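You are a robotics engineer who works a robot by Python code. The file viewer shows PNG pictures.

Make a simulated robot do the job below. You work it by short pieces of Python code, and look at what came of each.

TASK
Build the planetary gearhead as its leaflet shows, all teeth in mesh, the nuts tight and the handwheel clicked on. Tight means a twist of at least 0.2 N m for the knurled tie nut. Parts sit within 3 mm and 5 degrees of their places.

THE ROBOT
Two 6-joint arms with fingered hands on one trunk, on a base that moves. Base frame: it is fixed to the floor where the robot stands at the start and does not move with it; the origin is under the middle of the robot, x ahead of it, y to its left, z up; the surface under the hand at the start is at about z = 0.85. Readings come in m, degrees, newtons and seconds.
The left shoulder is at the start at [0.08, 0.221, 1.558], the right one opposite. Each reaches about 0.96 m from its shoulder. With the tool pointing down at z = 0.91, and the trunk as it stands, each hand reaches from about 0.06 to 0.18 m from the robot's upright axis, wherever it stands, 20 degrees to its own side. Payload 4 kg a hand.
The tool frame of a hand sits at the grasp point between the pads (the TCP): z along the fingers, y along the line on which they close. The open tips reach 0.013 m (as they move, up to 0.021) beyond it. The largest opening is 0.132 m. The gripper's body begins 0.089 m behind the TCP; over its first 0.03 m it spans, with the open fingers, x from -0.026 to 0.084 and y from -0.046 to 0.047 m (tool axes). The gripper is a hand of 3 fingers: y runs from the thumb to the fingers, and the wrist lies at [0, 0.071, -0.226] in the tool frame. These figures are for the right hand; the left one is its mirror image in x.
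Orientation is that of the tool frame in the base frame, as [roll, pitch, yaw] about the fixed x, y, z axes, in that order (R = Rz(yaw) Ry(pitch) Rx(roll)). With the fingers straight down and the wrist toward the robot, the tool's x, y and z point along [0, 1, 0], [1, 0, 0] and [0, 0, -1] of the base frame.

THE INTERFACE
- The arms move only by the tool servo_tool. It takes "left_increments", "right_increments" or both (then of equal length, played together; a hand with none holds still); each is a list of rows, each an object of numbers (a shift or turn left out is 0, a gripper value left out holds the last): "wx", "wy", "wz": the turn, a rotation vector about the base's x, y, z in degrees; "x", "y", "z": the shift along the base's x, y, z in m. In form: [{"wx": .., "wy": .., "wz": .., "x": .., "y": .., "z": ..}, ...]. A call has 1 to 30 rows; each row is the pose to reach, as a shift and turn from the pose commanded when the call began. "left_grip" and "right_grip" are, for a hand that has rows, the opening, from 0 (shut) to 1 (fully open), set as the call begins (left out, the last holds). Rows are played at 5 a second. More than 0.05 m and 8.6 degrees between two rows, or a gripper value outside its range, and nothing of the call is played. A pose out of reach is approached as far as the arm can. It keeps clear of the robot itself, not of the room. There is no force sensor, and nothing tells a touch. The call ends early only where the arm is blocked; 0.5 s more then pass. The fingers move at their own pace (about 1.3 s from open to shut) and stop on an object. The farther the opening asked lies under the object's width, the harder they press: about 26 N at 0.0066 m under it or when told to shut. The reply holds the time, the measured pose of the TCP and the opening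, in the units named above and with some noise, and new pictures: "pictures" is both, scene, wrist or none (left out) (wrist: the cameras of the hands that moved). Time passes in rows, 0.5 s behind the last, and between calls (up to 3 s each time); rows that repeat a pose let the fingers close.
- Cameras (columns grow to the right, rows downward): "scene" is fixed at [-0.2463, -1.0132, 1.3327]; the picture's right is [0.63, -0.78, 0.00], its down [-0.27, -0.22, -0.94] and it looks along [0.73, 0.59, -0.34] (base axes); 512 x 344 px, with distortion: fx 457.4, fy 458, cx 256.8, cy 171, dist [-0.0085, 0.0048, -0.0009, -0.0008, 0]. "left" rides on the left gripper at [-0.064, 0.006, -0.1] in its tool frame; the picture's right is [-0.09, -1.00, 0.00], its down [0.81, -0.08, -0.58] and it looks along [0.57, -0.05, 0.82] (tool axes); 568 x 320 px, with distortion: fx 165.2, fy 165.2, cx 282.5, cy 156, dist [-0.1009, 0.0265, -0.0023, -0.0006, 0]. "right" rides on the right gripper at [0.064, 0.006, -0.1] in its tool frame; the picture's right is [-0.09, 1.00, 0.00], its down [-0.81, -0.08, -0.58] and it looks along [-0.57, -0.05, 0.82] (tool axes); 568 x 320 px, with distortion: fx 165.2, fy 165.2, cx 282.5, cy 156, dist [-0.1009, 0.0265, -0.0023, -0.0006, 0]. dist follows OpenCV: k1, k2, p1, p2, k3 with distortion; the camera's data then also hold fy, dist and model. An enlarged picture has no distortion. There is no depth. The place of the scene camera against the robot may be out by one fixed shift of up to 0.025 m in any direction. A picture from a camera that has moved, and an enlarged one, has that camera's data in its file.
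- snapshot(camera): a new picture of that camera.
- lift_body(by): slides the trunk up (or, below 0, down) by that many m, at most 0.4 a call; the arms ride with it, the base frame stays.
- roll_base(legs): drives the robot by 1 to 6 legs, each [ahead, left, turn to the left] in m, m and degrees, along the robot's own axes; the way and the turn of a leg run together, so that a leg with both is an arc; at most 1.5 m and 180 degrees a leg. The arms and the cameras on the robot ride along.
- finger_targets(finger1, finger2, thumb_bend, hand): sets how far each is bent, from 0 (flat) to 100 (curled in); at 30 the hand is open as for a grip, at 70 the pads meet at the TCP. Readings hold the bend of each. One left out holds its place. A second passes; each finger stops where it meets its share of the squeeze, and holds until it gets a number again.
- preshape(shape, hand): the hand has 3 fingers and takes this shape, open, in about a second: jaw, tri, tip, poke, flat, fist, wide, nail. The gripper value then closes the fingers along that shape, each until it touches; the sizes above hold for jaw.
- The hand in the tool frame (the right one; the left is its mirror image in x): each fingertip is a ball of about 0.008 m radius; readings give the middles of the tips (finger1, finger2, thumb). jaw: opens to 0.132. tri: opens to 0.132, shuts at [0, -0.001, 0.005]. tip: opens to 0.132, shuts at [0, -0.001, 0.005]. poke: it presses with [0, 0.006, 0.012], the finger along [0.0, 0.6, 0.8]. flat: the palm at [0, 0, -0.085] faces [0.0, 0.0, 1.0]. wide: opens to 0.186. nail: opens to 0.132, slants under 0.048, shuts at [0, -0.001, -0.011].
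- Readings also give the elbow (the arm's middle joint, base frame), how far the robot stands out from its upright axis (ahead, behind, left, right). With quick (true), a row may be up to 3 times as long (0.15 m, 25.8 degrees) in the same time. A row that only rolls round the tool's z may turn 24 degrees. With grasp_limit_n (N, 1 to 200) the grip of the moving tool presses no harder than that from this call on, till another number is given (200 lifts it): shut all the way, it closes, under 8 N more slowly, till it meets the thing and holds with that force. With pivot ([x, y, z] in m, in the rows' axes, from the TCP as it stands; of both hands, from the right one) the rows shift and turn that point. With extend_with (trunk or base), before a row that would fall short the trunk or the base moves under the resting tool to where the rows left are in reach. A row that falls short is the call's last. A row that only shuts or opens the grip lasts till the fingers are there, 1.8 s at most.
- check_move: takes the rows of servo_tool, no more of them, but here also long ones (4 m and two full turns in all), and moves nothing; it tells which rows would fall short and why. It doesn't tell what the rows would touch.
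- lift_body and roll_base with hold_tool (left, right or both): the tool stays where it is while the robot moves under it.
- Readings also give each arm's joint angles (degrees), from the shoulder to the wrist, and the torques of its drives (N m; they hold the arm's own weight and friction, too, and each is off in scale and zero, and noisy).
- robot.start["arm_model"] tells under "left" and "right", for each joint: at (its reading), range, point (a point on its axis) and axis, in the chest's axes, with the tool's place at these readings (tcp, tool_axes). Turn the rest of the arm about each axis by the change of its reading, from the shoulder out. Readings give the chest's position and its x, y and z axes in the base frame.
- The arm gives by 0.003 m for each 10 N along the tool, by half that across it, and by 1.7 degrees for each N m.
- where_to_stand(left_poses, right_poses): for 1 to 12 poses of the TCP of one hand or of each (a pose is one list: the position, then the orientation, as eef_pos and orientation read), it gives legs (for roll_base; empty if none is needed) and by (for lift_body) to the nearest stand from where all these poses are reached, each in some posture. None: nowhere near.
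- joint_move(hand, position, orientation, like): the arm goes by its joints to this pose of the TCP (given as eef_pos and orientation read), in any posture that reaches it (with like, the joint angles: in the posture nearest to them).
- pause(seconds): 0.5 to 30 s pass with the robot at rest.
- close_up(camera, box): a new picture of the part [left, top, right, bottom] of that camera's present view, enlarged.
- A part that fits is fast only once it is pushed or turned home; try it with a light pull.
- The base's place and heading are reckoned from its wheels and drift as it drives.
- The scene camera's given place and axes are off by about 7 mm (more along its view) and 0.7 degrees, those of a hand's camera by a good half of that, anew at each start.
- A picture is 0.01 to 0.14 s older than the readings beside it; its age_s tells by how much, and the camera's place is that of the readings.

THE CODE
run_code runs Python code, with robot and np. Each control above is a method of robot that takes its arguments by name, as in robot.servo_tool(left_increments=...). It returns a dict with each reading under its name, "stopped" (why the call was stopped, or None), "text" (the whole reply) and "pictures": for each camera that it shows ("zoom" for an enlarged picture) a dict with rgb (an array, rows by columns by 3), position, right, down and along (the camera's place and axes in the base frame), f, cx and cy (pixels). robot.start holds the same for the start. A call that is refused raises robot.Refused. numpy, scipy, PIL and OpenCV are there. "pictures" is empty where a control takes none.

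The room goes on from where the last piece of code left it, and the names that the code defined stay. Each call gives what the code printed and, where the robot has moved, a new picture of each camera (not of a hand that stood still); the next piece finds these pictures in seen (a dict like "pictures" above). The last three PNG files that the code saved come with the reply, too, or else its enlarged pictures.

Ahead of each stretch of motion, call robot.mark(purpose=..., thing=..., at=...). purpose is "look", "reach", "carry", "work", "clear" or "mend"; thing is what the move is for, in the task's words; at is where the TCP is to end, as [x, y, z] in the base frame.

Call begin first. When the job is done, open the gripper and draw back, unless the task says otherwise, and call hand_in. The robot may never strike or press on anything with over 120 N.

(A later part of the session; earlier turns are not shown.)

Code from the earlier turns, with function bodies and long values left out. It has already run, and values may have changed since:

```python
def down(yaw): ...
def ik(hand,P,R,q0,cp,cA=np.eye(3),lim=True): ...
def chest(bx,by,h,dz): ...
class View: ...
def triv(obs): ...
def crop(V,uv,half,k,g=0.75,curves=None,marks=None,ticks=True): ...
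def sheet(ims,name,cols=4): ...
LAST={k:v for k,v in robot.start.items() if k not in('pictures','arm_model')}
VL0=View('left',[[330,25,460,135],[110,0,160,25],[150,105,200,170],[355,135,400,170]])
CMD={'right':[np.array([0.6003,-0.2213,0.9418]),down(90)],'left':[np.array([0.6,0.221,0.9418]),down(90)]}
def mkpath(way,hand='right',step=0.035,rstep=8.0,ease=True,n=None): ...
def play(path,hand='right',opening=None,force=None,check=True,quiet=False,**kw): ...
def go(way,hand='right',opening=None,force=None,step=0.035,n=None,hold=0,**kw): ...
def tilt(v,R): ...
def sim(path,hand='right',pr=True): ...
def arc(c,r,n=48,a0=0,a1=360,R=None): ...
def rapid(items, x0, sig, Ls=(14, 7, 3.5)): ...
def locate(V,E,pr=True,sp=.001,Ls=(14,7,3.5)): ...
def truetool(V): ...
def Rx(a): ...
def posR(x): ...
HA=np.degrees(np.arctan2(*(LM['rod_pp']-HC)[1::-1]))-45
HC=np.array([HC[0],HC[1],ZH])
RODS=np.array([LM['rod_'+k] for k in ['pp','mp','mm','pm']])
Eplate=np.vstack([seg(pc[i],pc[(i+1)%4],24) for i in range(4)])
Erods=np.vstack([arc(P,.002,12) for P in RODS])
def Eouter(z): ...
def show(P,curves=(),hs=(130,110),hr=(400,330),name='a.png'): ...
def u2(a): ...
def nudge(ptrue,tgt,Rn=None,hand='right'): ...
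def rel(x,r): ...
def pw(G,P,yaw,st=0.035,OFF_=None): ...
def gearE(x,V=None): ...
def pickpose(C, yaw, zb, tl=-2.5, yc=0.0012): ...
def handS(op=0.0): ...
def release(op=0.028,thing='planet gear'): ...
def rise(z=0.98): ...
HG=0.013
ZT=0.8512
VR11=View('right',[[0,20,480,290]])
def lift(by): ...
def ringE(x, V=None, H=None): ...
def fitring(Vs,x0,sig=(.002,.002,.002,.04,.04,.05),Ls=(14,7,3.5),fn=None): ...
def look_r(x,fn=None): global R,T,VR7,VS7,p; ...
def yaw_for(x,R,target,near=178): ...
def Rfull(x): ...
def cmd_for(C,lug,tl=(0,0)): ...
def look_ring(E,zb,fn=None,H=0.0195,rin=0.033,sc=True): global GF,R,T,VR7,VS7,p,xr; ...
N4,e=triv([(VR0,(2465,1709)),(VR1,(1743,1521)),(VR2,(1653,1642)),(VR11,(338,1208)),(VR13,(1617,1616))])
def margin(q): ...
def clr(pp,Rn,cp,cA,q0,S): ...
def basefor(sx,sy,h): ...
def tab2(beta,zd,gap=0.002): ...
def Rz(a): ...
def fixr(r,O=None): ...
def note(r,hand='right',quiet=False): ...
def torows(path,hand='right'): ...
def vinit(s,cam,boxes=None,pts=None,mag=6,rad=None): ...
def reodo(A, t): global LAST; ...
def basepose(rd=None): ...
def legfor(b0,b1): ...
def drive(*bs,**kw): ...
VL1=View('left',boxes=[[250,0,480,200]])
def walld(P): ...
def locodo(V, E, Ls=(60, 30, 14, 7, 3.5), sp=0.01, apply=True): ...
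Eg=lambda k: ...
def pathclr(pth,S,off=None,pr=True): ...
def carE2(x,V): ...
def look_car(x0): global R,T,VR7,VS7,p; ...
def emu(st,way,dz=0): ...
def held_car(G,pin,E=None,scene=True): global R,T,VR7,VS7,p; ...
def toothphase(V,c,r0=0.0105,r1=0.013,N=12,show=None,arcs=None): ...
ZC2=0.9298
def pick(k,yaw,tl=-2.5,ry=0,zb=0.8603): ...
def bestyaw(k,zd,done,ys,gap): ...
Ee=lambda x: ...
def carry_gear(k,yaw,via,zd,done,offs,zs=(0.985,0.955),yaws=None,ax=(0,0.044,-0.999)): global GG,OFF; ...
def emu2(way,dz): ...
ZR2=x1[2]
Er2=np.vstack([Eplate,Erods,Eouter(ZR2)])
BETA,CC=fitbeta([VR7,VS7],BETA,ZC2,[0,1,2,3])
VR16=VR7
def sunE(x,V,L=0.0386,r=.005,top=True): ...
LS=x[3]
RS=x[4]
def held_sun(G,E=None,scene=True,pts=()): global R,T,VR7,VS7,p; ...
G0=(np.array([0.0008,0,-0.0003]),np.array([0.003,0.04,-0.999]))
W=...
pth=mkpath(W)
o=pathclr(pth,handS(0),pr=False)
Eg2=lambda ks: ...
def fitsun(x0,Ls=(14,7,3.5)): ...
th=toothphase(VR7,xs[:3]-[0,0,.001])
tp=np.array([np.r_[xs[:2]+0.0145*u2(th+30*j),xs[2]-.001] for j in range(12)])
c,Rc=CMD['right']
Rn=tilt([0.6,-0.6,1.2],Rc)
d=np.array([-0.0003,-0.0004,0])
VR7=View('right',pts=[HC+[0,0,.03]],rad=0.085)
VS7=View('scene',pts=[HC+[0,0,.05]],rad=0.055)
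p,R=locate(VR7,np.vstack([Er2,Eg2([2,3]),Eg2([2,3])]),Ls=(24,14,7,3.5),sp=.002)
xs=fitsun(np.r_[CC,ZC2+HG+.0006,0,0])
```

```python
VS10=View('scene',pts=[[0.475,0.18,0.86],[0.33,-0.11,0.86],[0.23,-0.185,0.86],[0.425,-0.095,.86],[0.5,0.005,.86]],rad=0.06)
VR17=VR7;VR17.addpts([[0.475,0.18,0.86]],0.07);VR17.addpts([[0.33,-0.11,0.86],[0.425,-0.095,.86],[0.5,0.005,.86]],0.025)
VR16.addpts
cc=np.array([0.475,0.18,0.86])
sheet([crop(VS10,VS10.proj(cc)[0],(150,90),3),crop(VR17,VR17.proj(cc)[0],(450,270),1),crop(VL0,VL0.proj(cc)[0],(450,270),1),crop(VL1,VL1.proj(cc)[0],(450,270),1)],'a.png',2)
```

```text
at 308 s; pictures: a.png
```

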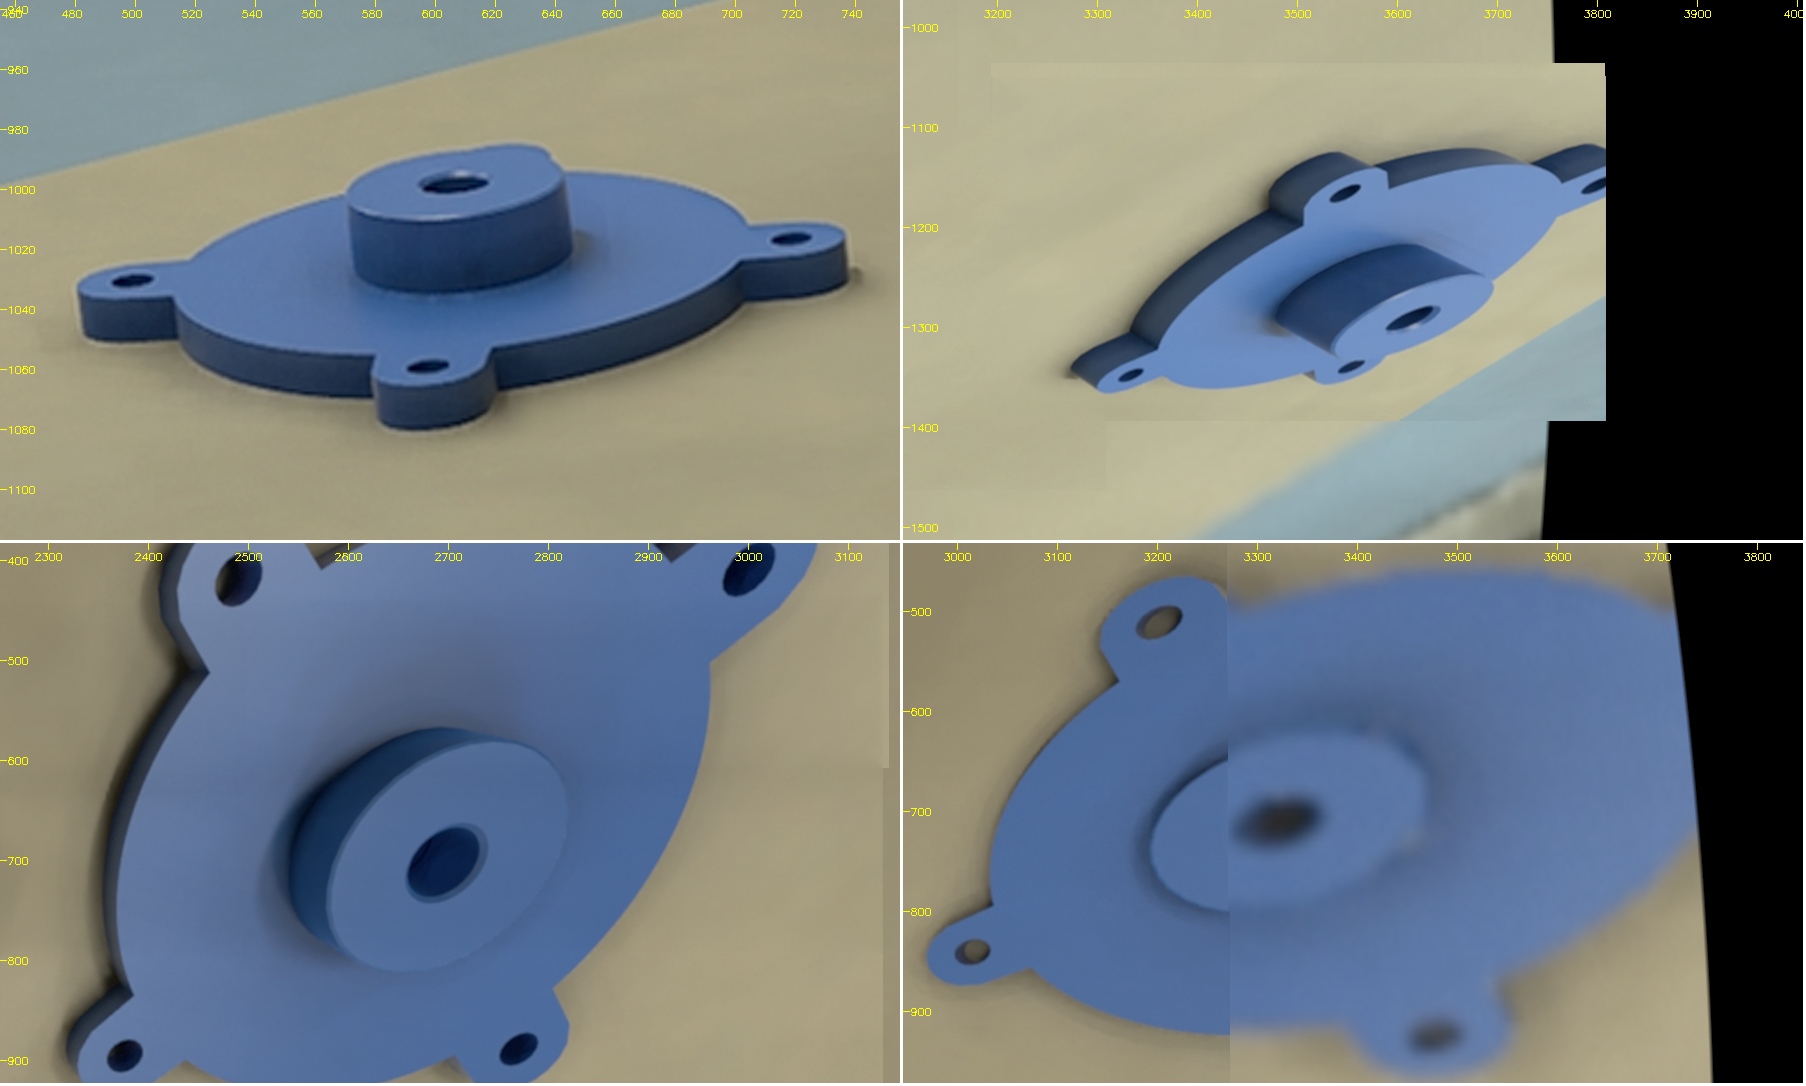

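```python
A_=[triv([(VS10,(499,1030)),(VR17,(3798,1159))]),triv([(VS10,(597,1059)),(VR17,(3548,1165))]),triv([(VS10,(718,1016)),(VR17,(3333,1347))]),triv([(VS10,(606,997)),(VR17,(3612,1292))])]
for a in A_: print(a[0],a[1]*1e3)
P3=np.array([a[0] for a in A_[:3]]);c=(P3[0]+P3[2])/2;ang=np.arctan2(*(P3[1]-c)[1::-1])
def coverE(x,hb=0.012,rb=0.0165):
    Rb=posR(x);c=x[:3]+Rb[:,2]*hb;return np.vstack([ringE(x),arc(c,rb,40,R=Rb),arc(c,.0062,20,R=Rb)])
x,fr,sd=rapid([(V,lambda x:(coverE(np.r_[x[:3],0,0,x[3]],x[4],x[5]),None)) for V in (VS10,VR17,VL0)],np.r_[c,ang%(np.pi/2),0.012,0.0165],[.002]*3+[.05,.002,.002]);print(x,np.degrees(x[3]),fr,x[2]-ZT)
xC=np.r_[x[:3],0,0,x[3]];HB,RBo=x[4],x[5]
sheet([crop(VS10,VS10.proj(cc)[0],(150,90),3,curves=[coverE(xC,HB,RBo)[:,:3]]),crop(VL0,VL0.proj(cc)[0],(450,270),1,curves=[coverE(xC,HB,RBo)[:,:3]])],'a.png',2)
ims=[]
for P_ in ([0.33,-0.11,0.865],[0.23,-0.185,0.86],[0.425,-0.095,.86],[0.5,0.005,.86]):
    ims.append(crop(VS10,VS10.proj(np.array(P_))[0],(60,55),3.5))
for P_ in ([0.33,-0.11,0.865],[0.23,-0.185,0.86],[0.425,-0.095,.86],[0.5,0.005,.86]):
    V=VR11 if P_[0]<0.3 else VR17;ims.append(crop(V,V.proj(np.array(P_))[0],(150,137),1.4))
sheet(ims,'b.png')
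```

```text
[0.4405 0.2216 0.859 ] [0.3024 0.3024]
[0.4474 0.1446 0.8593] [0.2886 0.2886]
[0.5237 0.1527 0.8593] [0.2732 0.2732]
[0.4822 0.1873 0.873 ] [0.0765 0.0765]
[0.4814 0.1858 0.8599 0.8926 0.0136 0.0178] 51.141501196995236 0.467687074829932 0.008746564051247852
at 308 s; pictures: a.png, b.png
```

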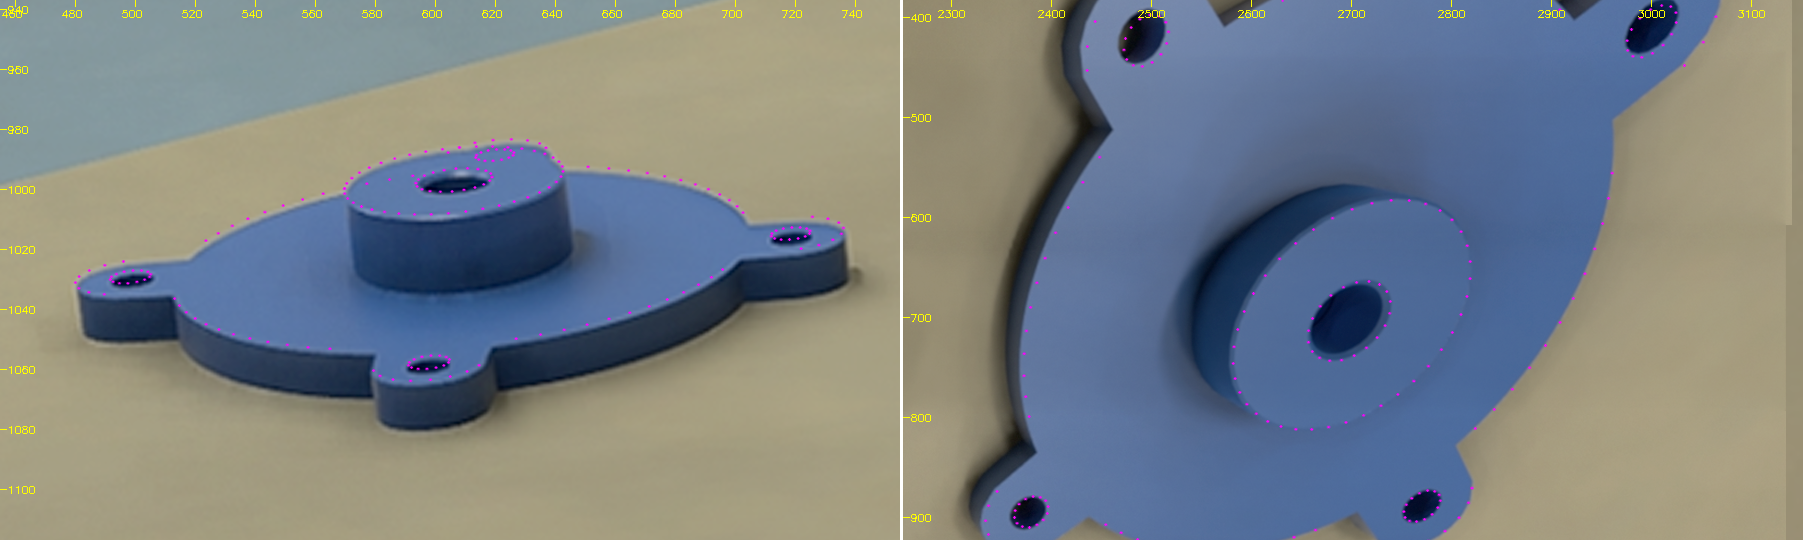

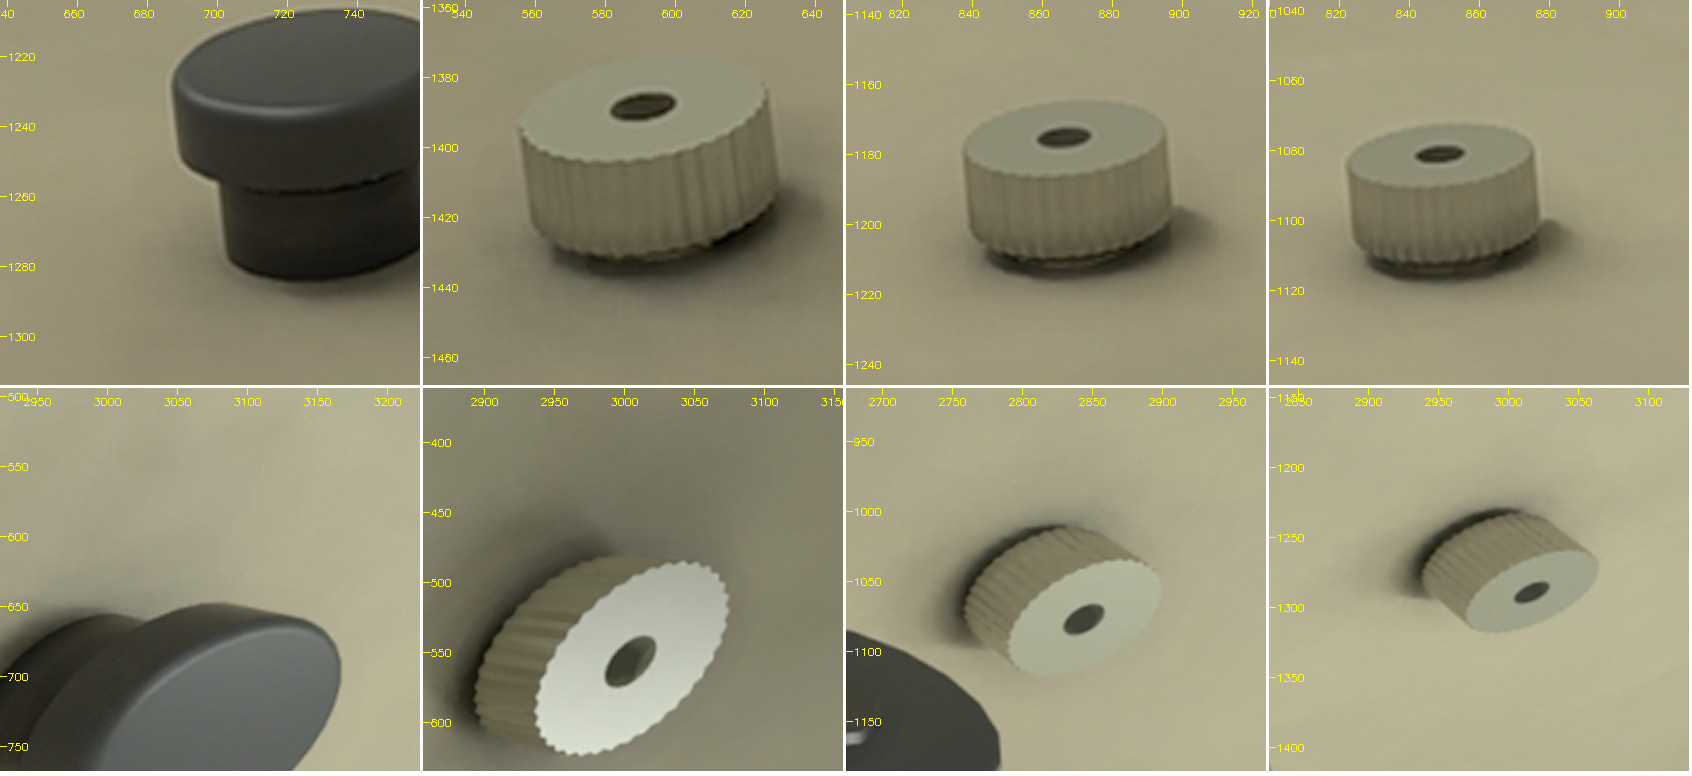

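```python
NUT={}
for k,(a,V,b) in {1:((591,1388),VR11,(3004,556)),2:((866,1175),VR17,(2844,1076)),3:((848.5,1081),VR17,(3016,1289))}.items():
    NUT[k],e=triv([(VS10,a),(V,b)]);print(k,NUT[k],e*1e3)
NUT[4]=N4.copy()
HB,RBo=0.014,0.0178
xC=fitring([VS10,VR17],np.r_[0.4821,0.1872,0.8592,0,0,np.radians(50.5)],sig=(.002,.002,.0005,.001,.001,.03),Ls=(7,3.5),fn=lambda x:coverE(x,HB,RBo));cE=lambda x:coverE(x,HB,RBo)
YC=207;OFF=np.array([-0.002,0.001,0.002]);pp,Rn=pickpose(xC[:3],YC,xC[2]+0.0088+0.021,-1.5);pp=pp-OFF
rise(1.002)
W=[((0.405,-0.22,1.003),194),((0.462,0.09,0.965),204),(pp+[-0.002,-0.01,0.028],Rn,.025),(pp+[0,0,0.01],Rn,.014),(pp,Rn,.007)]
pth=mkpath(W);sim(pth)
robot.mark(purpose='reach',thing='cover',at=[float(xC[0]),float(xC[1]),0.872])
play(pth,opening=0.048);look_r(xC,cE)
```

```text
1 [ 0.2368 -0.1779  0.8653] [0.1365 0.1365]
2 [ 0.4295 -0.091   0.8651] [0.0889 0.0889]
3 [0.4996 0.0129 0.8638] [0.2087 0.2087]
ring [0.4821 0.1883 0.859 ] tilt [ 0. -0.] lug 50.96 inl 0.49
n 20 min [ -11.  -22.   57.  -41. -107. -126.    0.] max [ 65.3  19.1 120.6 -30.2 -76.2 -63.    0. ]
t314.1 pos [0.4842 0.1884 0.8931] yaw 206.8 err mm [-0.6  2.3  2.7] deg [-0.1 -0.3 -0.2] open 0.0472 q [-11.  18.  58. -35. -94. -62.] tq [-0.1 11.6  8.8 -0.3 -0.6 -0.2] chest 1.5818 
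locate inl 0.72 d [0.05 0.   0.09] [-0.45  3.44 -0.62] true [0.482  0.1903 0.8928] yaw 206.79 true-cmd [-2.76  4.11  2.43]
in tool [ 0.8 -2.5 33.8] [[0.0125, 0.0324, 0.0052], [-0.0113, 0.0327, 0.0063], [0.0005, -0.0332, 0.0041]]
at 314 s; pictures: scene, right, a.png
```

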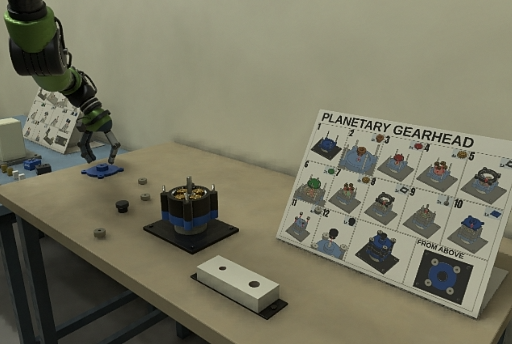

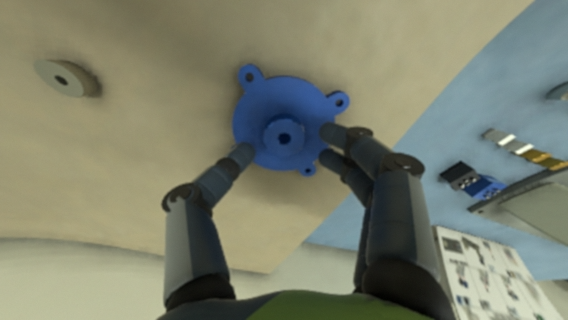

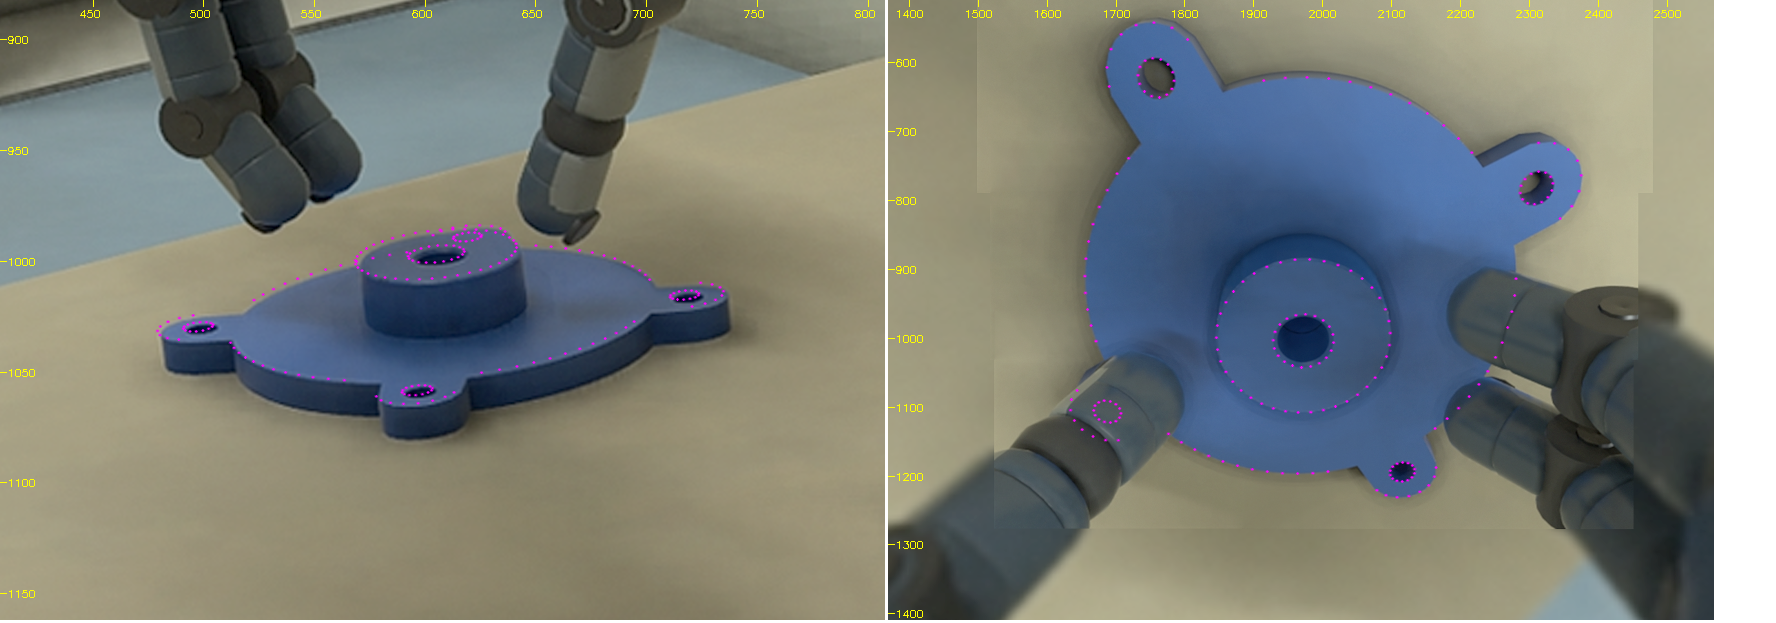

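```python
pp,Rn=pickpose(xC[:3],YC,xC[2]+0.0092,-1.5,yc=0.0006);w=nudge(p,pp,Rn);dd=p-CMD['right'][0]
go([(w[0]+[0,0,0.009],Rn),(w[0],Rn,0.004)],step=0.006)
go([(CMD['right'][0],None)],opening=0.0,force=10,n=1);print(LAST['right_fingertips'],LAST['right_bend'])
VR7=View('right',pts=[xC[:3]],rad=0.07);VS7=View('scene',pts=[xC[:3]+[0,0,.01]],rad=0.075)
VR7.d[3:]=CMD['right'][0]+dd-truetool(VR7)[0];p,R=truetool(VR7);T=p+np.array(LAST['right_fingertips'])@R.T
xr=fitring([VR7],xC,sig=(.003,.003,.002,.04,.04,.08),Ls=(30,14,7,3.5),fn=cE);GR=rel(xr,17.8);GF=(R.T@(xr[:3]-p),R.T@Rfull(xr));yw=yaw_for(xr,R,HA+45,near=195);print(yw)
show(xC[:3],[cE(xr)],hs=(200,140),hr=(700,520))
```

```text
t315.5 pos [0.4829 0.1851 0.873 ] yaw 206.8 err mm [-2.3  1.5  3.6] deg [-0.1 -0.3 -0.2] open 0.0476 q [-11.  20.  53. -35. -90. -60.] tq [-0.7 10.4  8.2 -0.3 -0.5 -0.1] chest 1.5818 
t316.9 pos [0.4818 0.1847 0.8732] yaw 206.8 err mm [-3.4  1.2  3.8] deg [-0.2 -0.3 -0.2] open 0.0284 q [-11.  20.  53. -35. -90. -60.] tq [ 0.7 10.5  7.3 -0.2 -0.4 -0.2] chest 1.5818 
[[0.0122, 0.0213, 0.0051], [-0.0122, 0.0223, 0.0054], [-0.0001, -0.0229, 0.0035]] [62.0, 61.0, 61.0]
ring [0.4828 0.1884 0.8589] tilt [0.2 0.1] lug 50.89 inl 0.73
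in tool [-0.61  0.28 12.86] [-0.002  0.014 -1.   ] tips radial/above [(6.7, 8.0), (7.0, 7.8), (5.5, 9.0)]
198.6708067938407
at 317 s; pictures: scene, right, a.png
```

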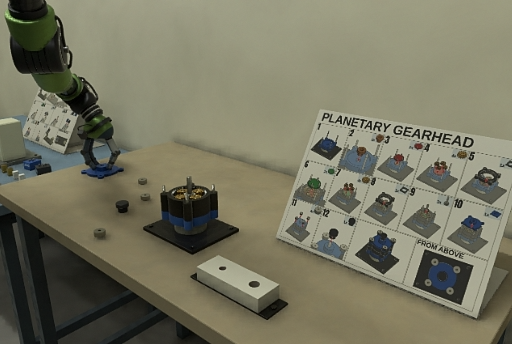

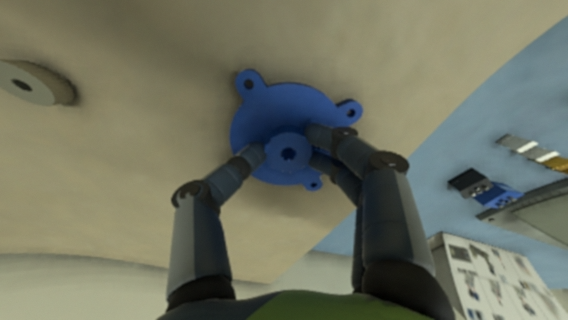

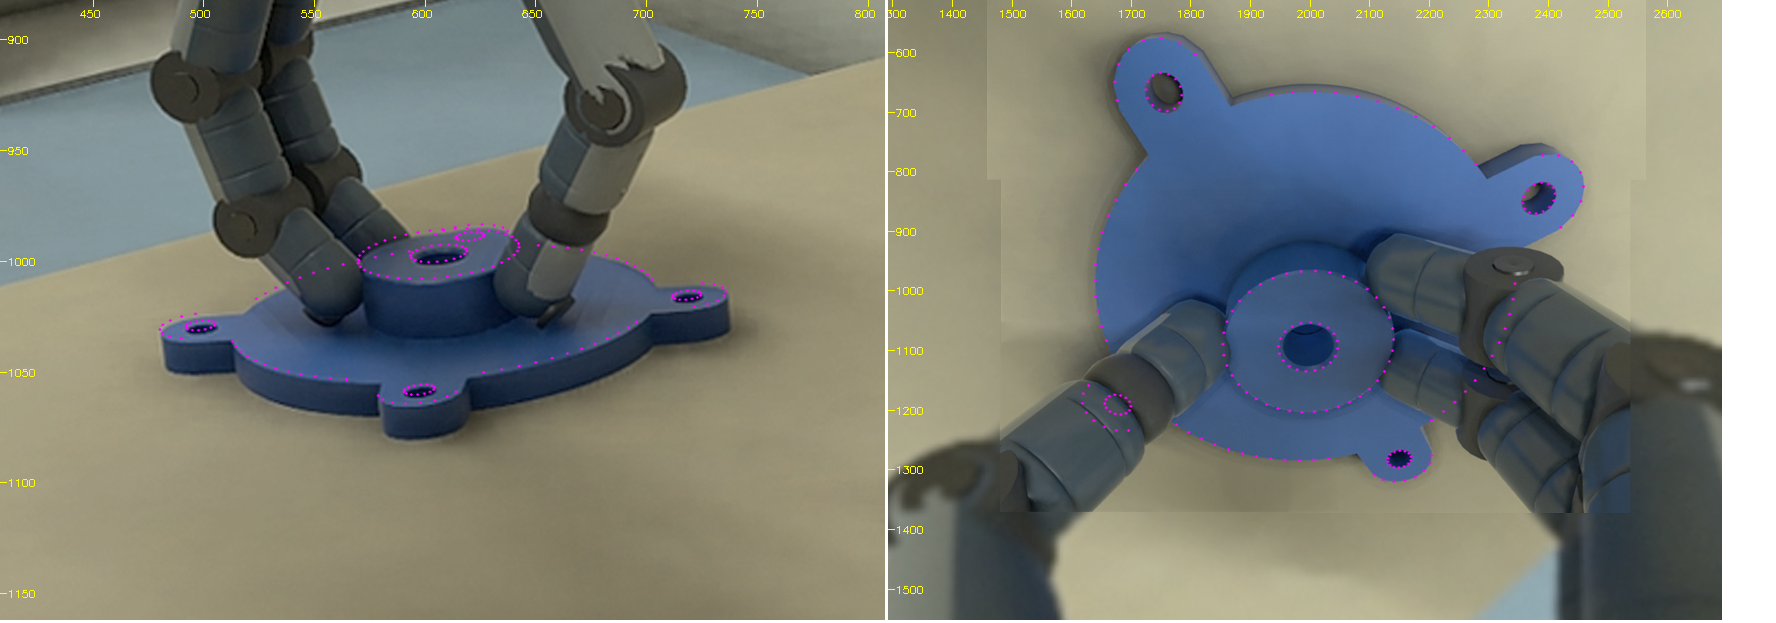

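```python
OFF=np.array([-0.0033,0.0003,0.0024]);c,Rc=CMD['right'];G0=(GR[0]+[0,0,0.0003],GR[1]);ST=xs[:3]+posR(xs)[:,2]*LS;print(ST)
W=[(c+[0,0,0.006],Rc,.004),(c+[0,0,0.03],Rc,.012),pw(G0,[0.462,0.09,0.955],204),pw(G0,[0.41,-0.17,1.003],200),pw(G0,[ST[0]+0.003,ST[1]+0.02,1.003],yw,.03),pw(G0,[ST[0],ST[1],ST[2]+0.008+0.005],yw,.008)]
pth=mkpath(W);Q=sim(pth)
robot.mark(purpose='carry',thing='cover',at=[float(HC[0]),float(HC[1]),0.965])
play(pth)
look_ring(np.vstack([Eplate,Eouter(ZR2),Eg2([2])]),ZR2-.002,fn=cE,H=0.008,rin=0.0);print(LAST['right_opening'],'bottom - shaft top',(xr[:3]-posR(xr)[:,2]*.008-ST)*1e3)
```

```text
[ 0.3843 -0.3154  0.9826]
n 23 min [ -10.  -23.   52.  -40. -106. -136.    0.] max [ 70.4  20.2 123.  -26.2 -70.  -60.8   0. ]
t321.9 pos [ 0.3852 -0.3158  1.0097] yaw 198.9 err mm [-2.   0.5  3.3] deg [-0.3  0.   0.3] open 0.0279 q [  71.  -21.  120.  -26.  -69. -137.] tq [-0.3  3.2 10.8 -0.5  0.2 -0.2] chest 1.5814 
locate inl 0.95 d [-0.03 -0.03 -0.  ] [-1.65  0.04  0.11] true [ 0.3839 -0.3154  1.0086] yaw 198.81 true-cmd [-3.22  0.99  2.21]
ring [ 0.3842 -0.3146  0.9952] tilt [-1.1  0.9] lug 44.42 inl 0.66
ring [ 0.3844 -0.3145  0.9959] tilt [-1.3  0.9] lug 44.37 inl 0.72
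in tool [-0.61  0.59 13.01] [-0.023  0.02  -1.   ] tips radial/above [(-22.8, 8.0), (-21.9, 9.0), (-24.1, 8.1)]
bottom - HC (mm) [1.14 0.09] over rods 23.9 lug err 1.55
0.0279 bottom - shaft top [-0.1252  0.709   4.954 ]
at 322 s; pictures: scene, right, a.png
```

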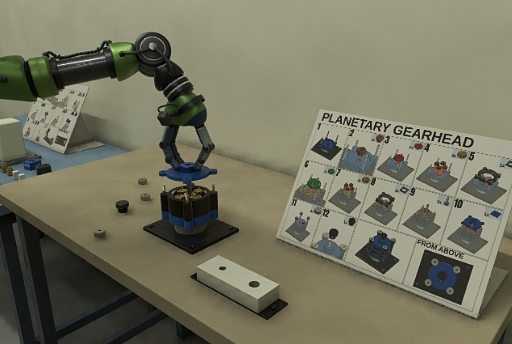

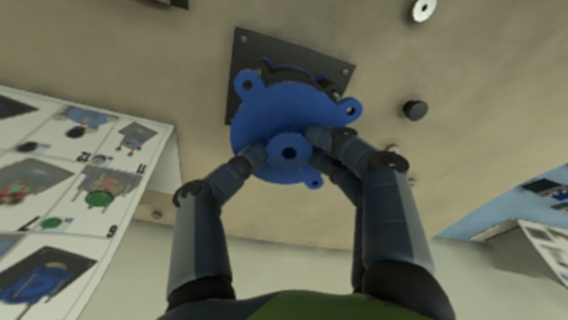

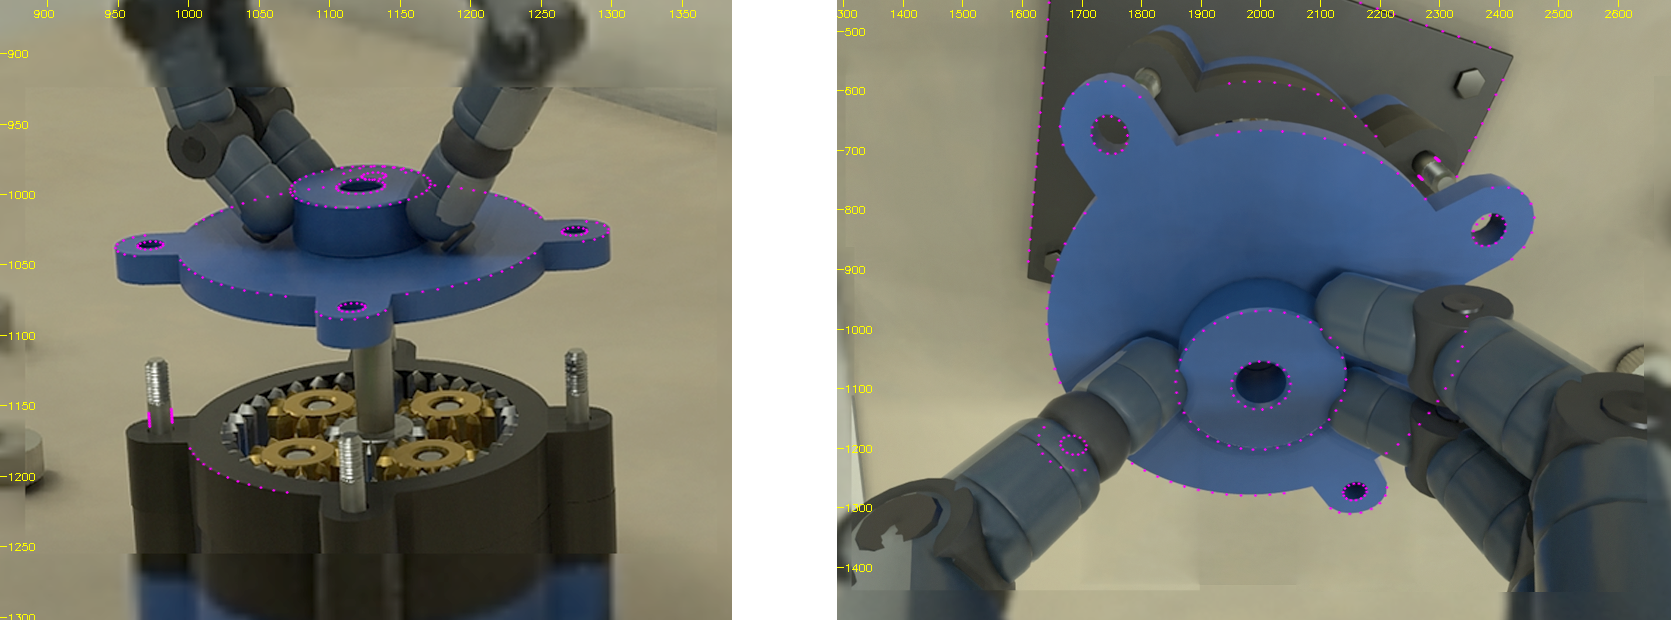

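```python
g0=GF[0].copy();mid=ST[:2]*0.75+HC[:2]*0.25
play([cmd_for([*(mid+(HC[:2]-mid)*s),z],HA+45) for z,s in ((0.994,0),(0.992,0),(0.990,0),(0.988,0),(0.985,0.2),(0.981,0.6),(0.9775,1),(0.975,1))])
look_ring(np.vstack([Eplate,Eouter(ZR2)]),ZR2-.002,fn=cE,H=0.008,rin=0.0);print((GF[0]-g0)*1e3)
```

```text
t324.2 pos [ 0.384  -0.3171  0.9893] yaw 197.1 err mm [-1.7 -0.3  3.5] deg [-0.3 -0.2  0. ] open 0.0279 q [  72.  -21.  117.  -26.  -66. -134.] tq [ 1.2  3.3 11.5 -0.3  0.1 -0.2] chest 1.5814 
locate inl 1.00 d [ 0.02 -0.05 -0.06] [-1.92  0.59  0.14] true [ 0.3826 -0.3156  0.9878] yaw 197.08 true-cmd [-3.08  1.23  2.01]
ring [ 0.3832 -0.3146  0.9746] tilt [0.2 0.2] lug 42.88 inl 0.68
ring [ 0.3835 -0.314   0.9749] tilt [0.  0.1] lug 42.84 inl 0.71
in tool [-0.79  0.76 13.08] [-0.028  0.019 -0.999] tips radial/above [(-22.8, 8.0), (-22.2, 9.1), (-24.0, 8.1)]
bottom - HC (mm) [0.26 0.5 ] over rods 3.0 lug err 0.01
[-0.1827  0.1698  0.0669]
at 324 s; pictures: scene, right, a.png
```

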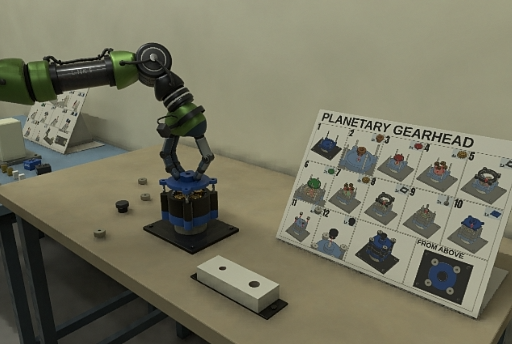

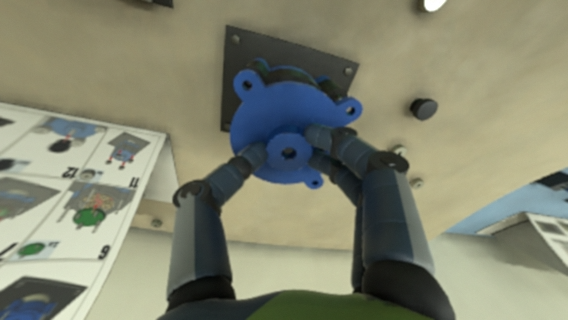

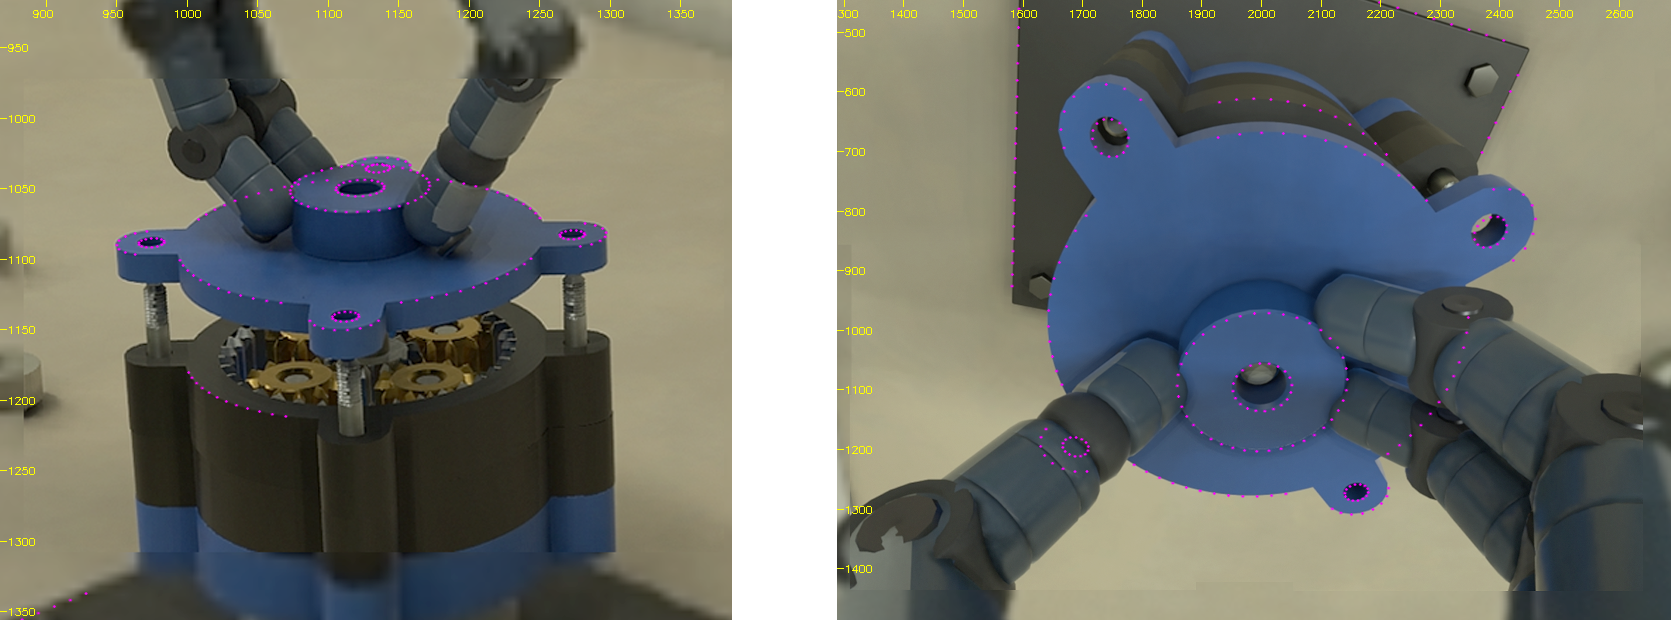

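```python
play([cmd_for([HC[0],HC[1],z],HA+45) for z in (0.973,0.971,0.969,0.9665,0.963,0.9595,0.956,0.9538,0.9524)])
look_ring(np.vstack([Eplate,Eouter(ZR2)]),ZR2-.002,fn=cE,H=0.008,rin=0.0);print((GF[0]-g0)*1e3)
```

```text
t326.2 pos [ 0.3834 -0.3176  0.9665] yaw 197.1 err mm [-2.  -0.3  3.1] deg [-0.1 -0.   0. ] open 0.0279 q [  72.  -21.  114.  -26.  -63. -133.] tq [ 1.   3.9 10.5 -0.5  0.  -0.2] chest 1.5814 
locate inl 1.00 d [ 0.02  0.02 -0.09] [-0.87  0.16  0.78] true [ 0.3825 -0.3163  0.9659] yaw 197.02 true-cmd [-2.87  1.07  2.5 ]
ring [ 0.383  -0.3152  0.9528] tilt [0.  0.8] lug 42.71 inl 0.61
ring [ 0.3827 -0.315   0.9532] tilt [0.1 0.4] lug 42.84 inl 0.67
in tool [-0.39  0.68 12.93] [-0.033  0.019 -0.999] tips radial/above [(-22.9, 7.8), (-21.9, 9.0), (-24.1, 8.0)]
bottom - HC (mm) [-0.28 -0.33] over rods -18.7 lug err -0.07
[ 0.2135  0.0878 -0.0851]
at 326 s; pictures: scene, right, a.png
```

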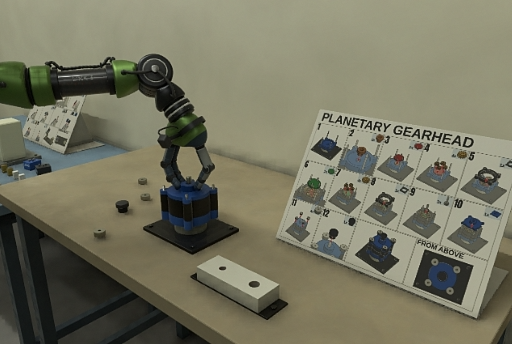

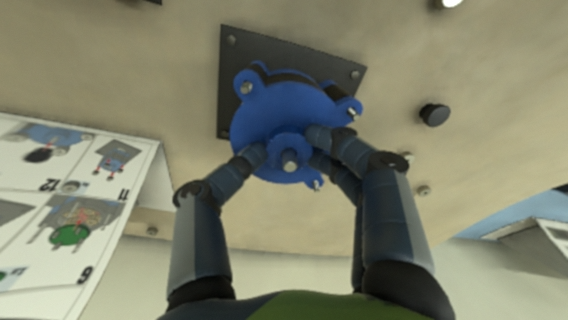

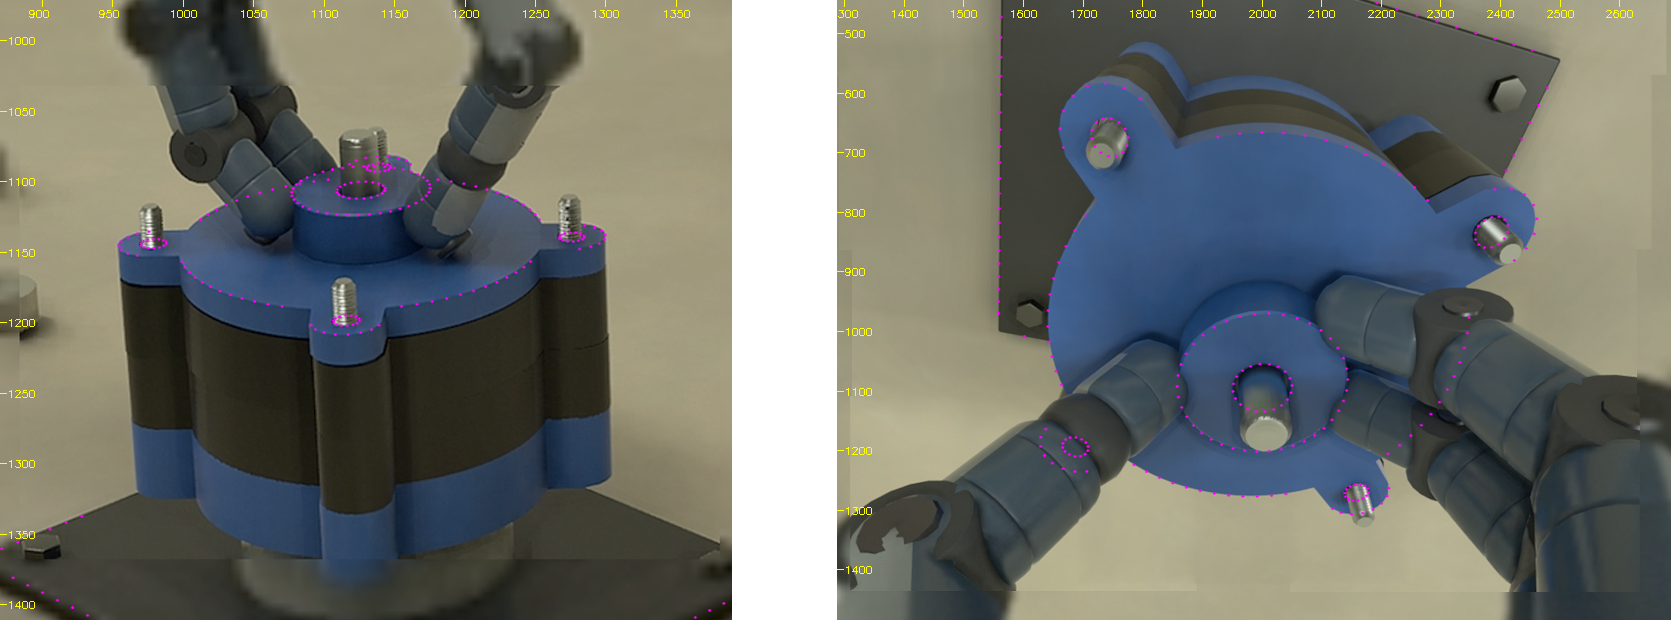

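```python
release(0.042,'cover');rise(1.002)
VR7=View('right',pts=[HC+[0,0,.04]],rad=0.085);VS7=View('scene',pts=[HC+[0,0,.04]],rad=0.075)
xCv=fitring([VS7],np.r_[HC[:2],0.9524,0,0,np.radians(HA+45)],sig=(.0005,.0005,.002,.01,.01,.01),fn=cE);Ec=np.vstack([Eplate,Erods,cE(xCv)])
p,R=locate(VR7,Ec);xCv=fitring([VR7,VS7],xCv,sig=(.0005,.0005,.002,.01,.01,.01),fn=cE,Ls=(7,3.5));ZCV=xCv[2];VR18=VR7;VS11=VS7
VR18.addpts([NUT[1],NUT[2],NUT[3],[0.34,-0.11,0.865]],0.025)
sheet([crop(VS7,VS7.proj(HC+[0,0,.03])[0],(200,160),1.9,curves=[cE(xCv)[:,:3]]),crop(VS7,VS7.proj(RODS[2]-[0,0,.005])[0],(30,30),10)],'a.png')
def stroke(d,z,tl=-2.5,yc=0):
    cp,cA=chest(0,0,0,0.025);shd=cp+[0.0744,-0.2208,0];ok=[];q=[0,20,0,70,-10,-50,-160]
    for y in range(260,-85,-5):
        Rn=down(y)@Rx(tl);q,e=ik('right',np.array([shd[0]+d,shd[1],z])-Rn@[0,yc,.004],Rn,q,cp,cA,lim=False)
        ok.append(e<.05 and margin(q)>2 and q[3]>18)
    ys=np.arange(260,-85,-5)[np.array(ok)];sp=np.split(ys,np.where(np.diff(ys)<-5)[0]+1);return [(int(a[0]),int(a[-1])) for a in sp if len(a)]
for d in (0.25,0.33,0.40,0.46,0.50,0.52,0.535): print(d,stroke(d,0.966))
```

```text
ring [ 0.3829 -0.3147  0.9524] tilt [-0.1  0.1] lug 43.35 inl 0.63
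locate inl 0.66 d [-0.05 -0.01 -0.03] [-1.87 -0.33  0.56] true [ 0.3822 -0.3157  1.0043] yaw 197.07 true-cmd [-3.11  1.65  2.3 ]
ring [ 0.3829 -0.3147  0.9524] tilt [-0.1  0.1] lug 43.36 inl 0.65
0.25 [(260, 160), (20, -80)]
0.33 [(260, 160), (20, -80)]
0.4 [(260, 155), (25, -80)]
0.46 [(260, 145), (35, -80)]
0.5 [(260, 135), (45, -80)]
0.52 [(260, 125), (55, -80)]
0.535 [(260, -80)]
at 329 s; pictures: scene, right, a.png
```

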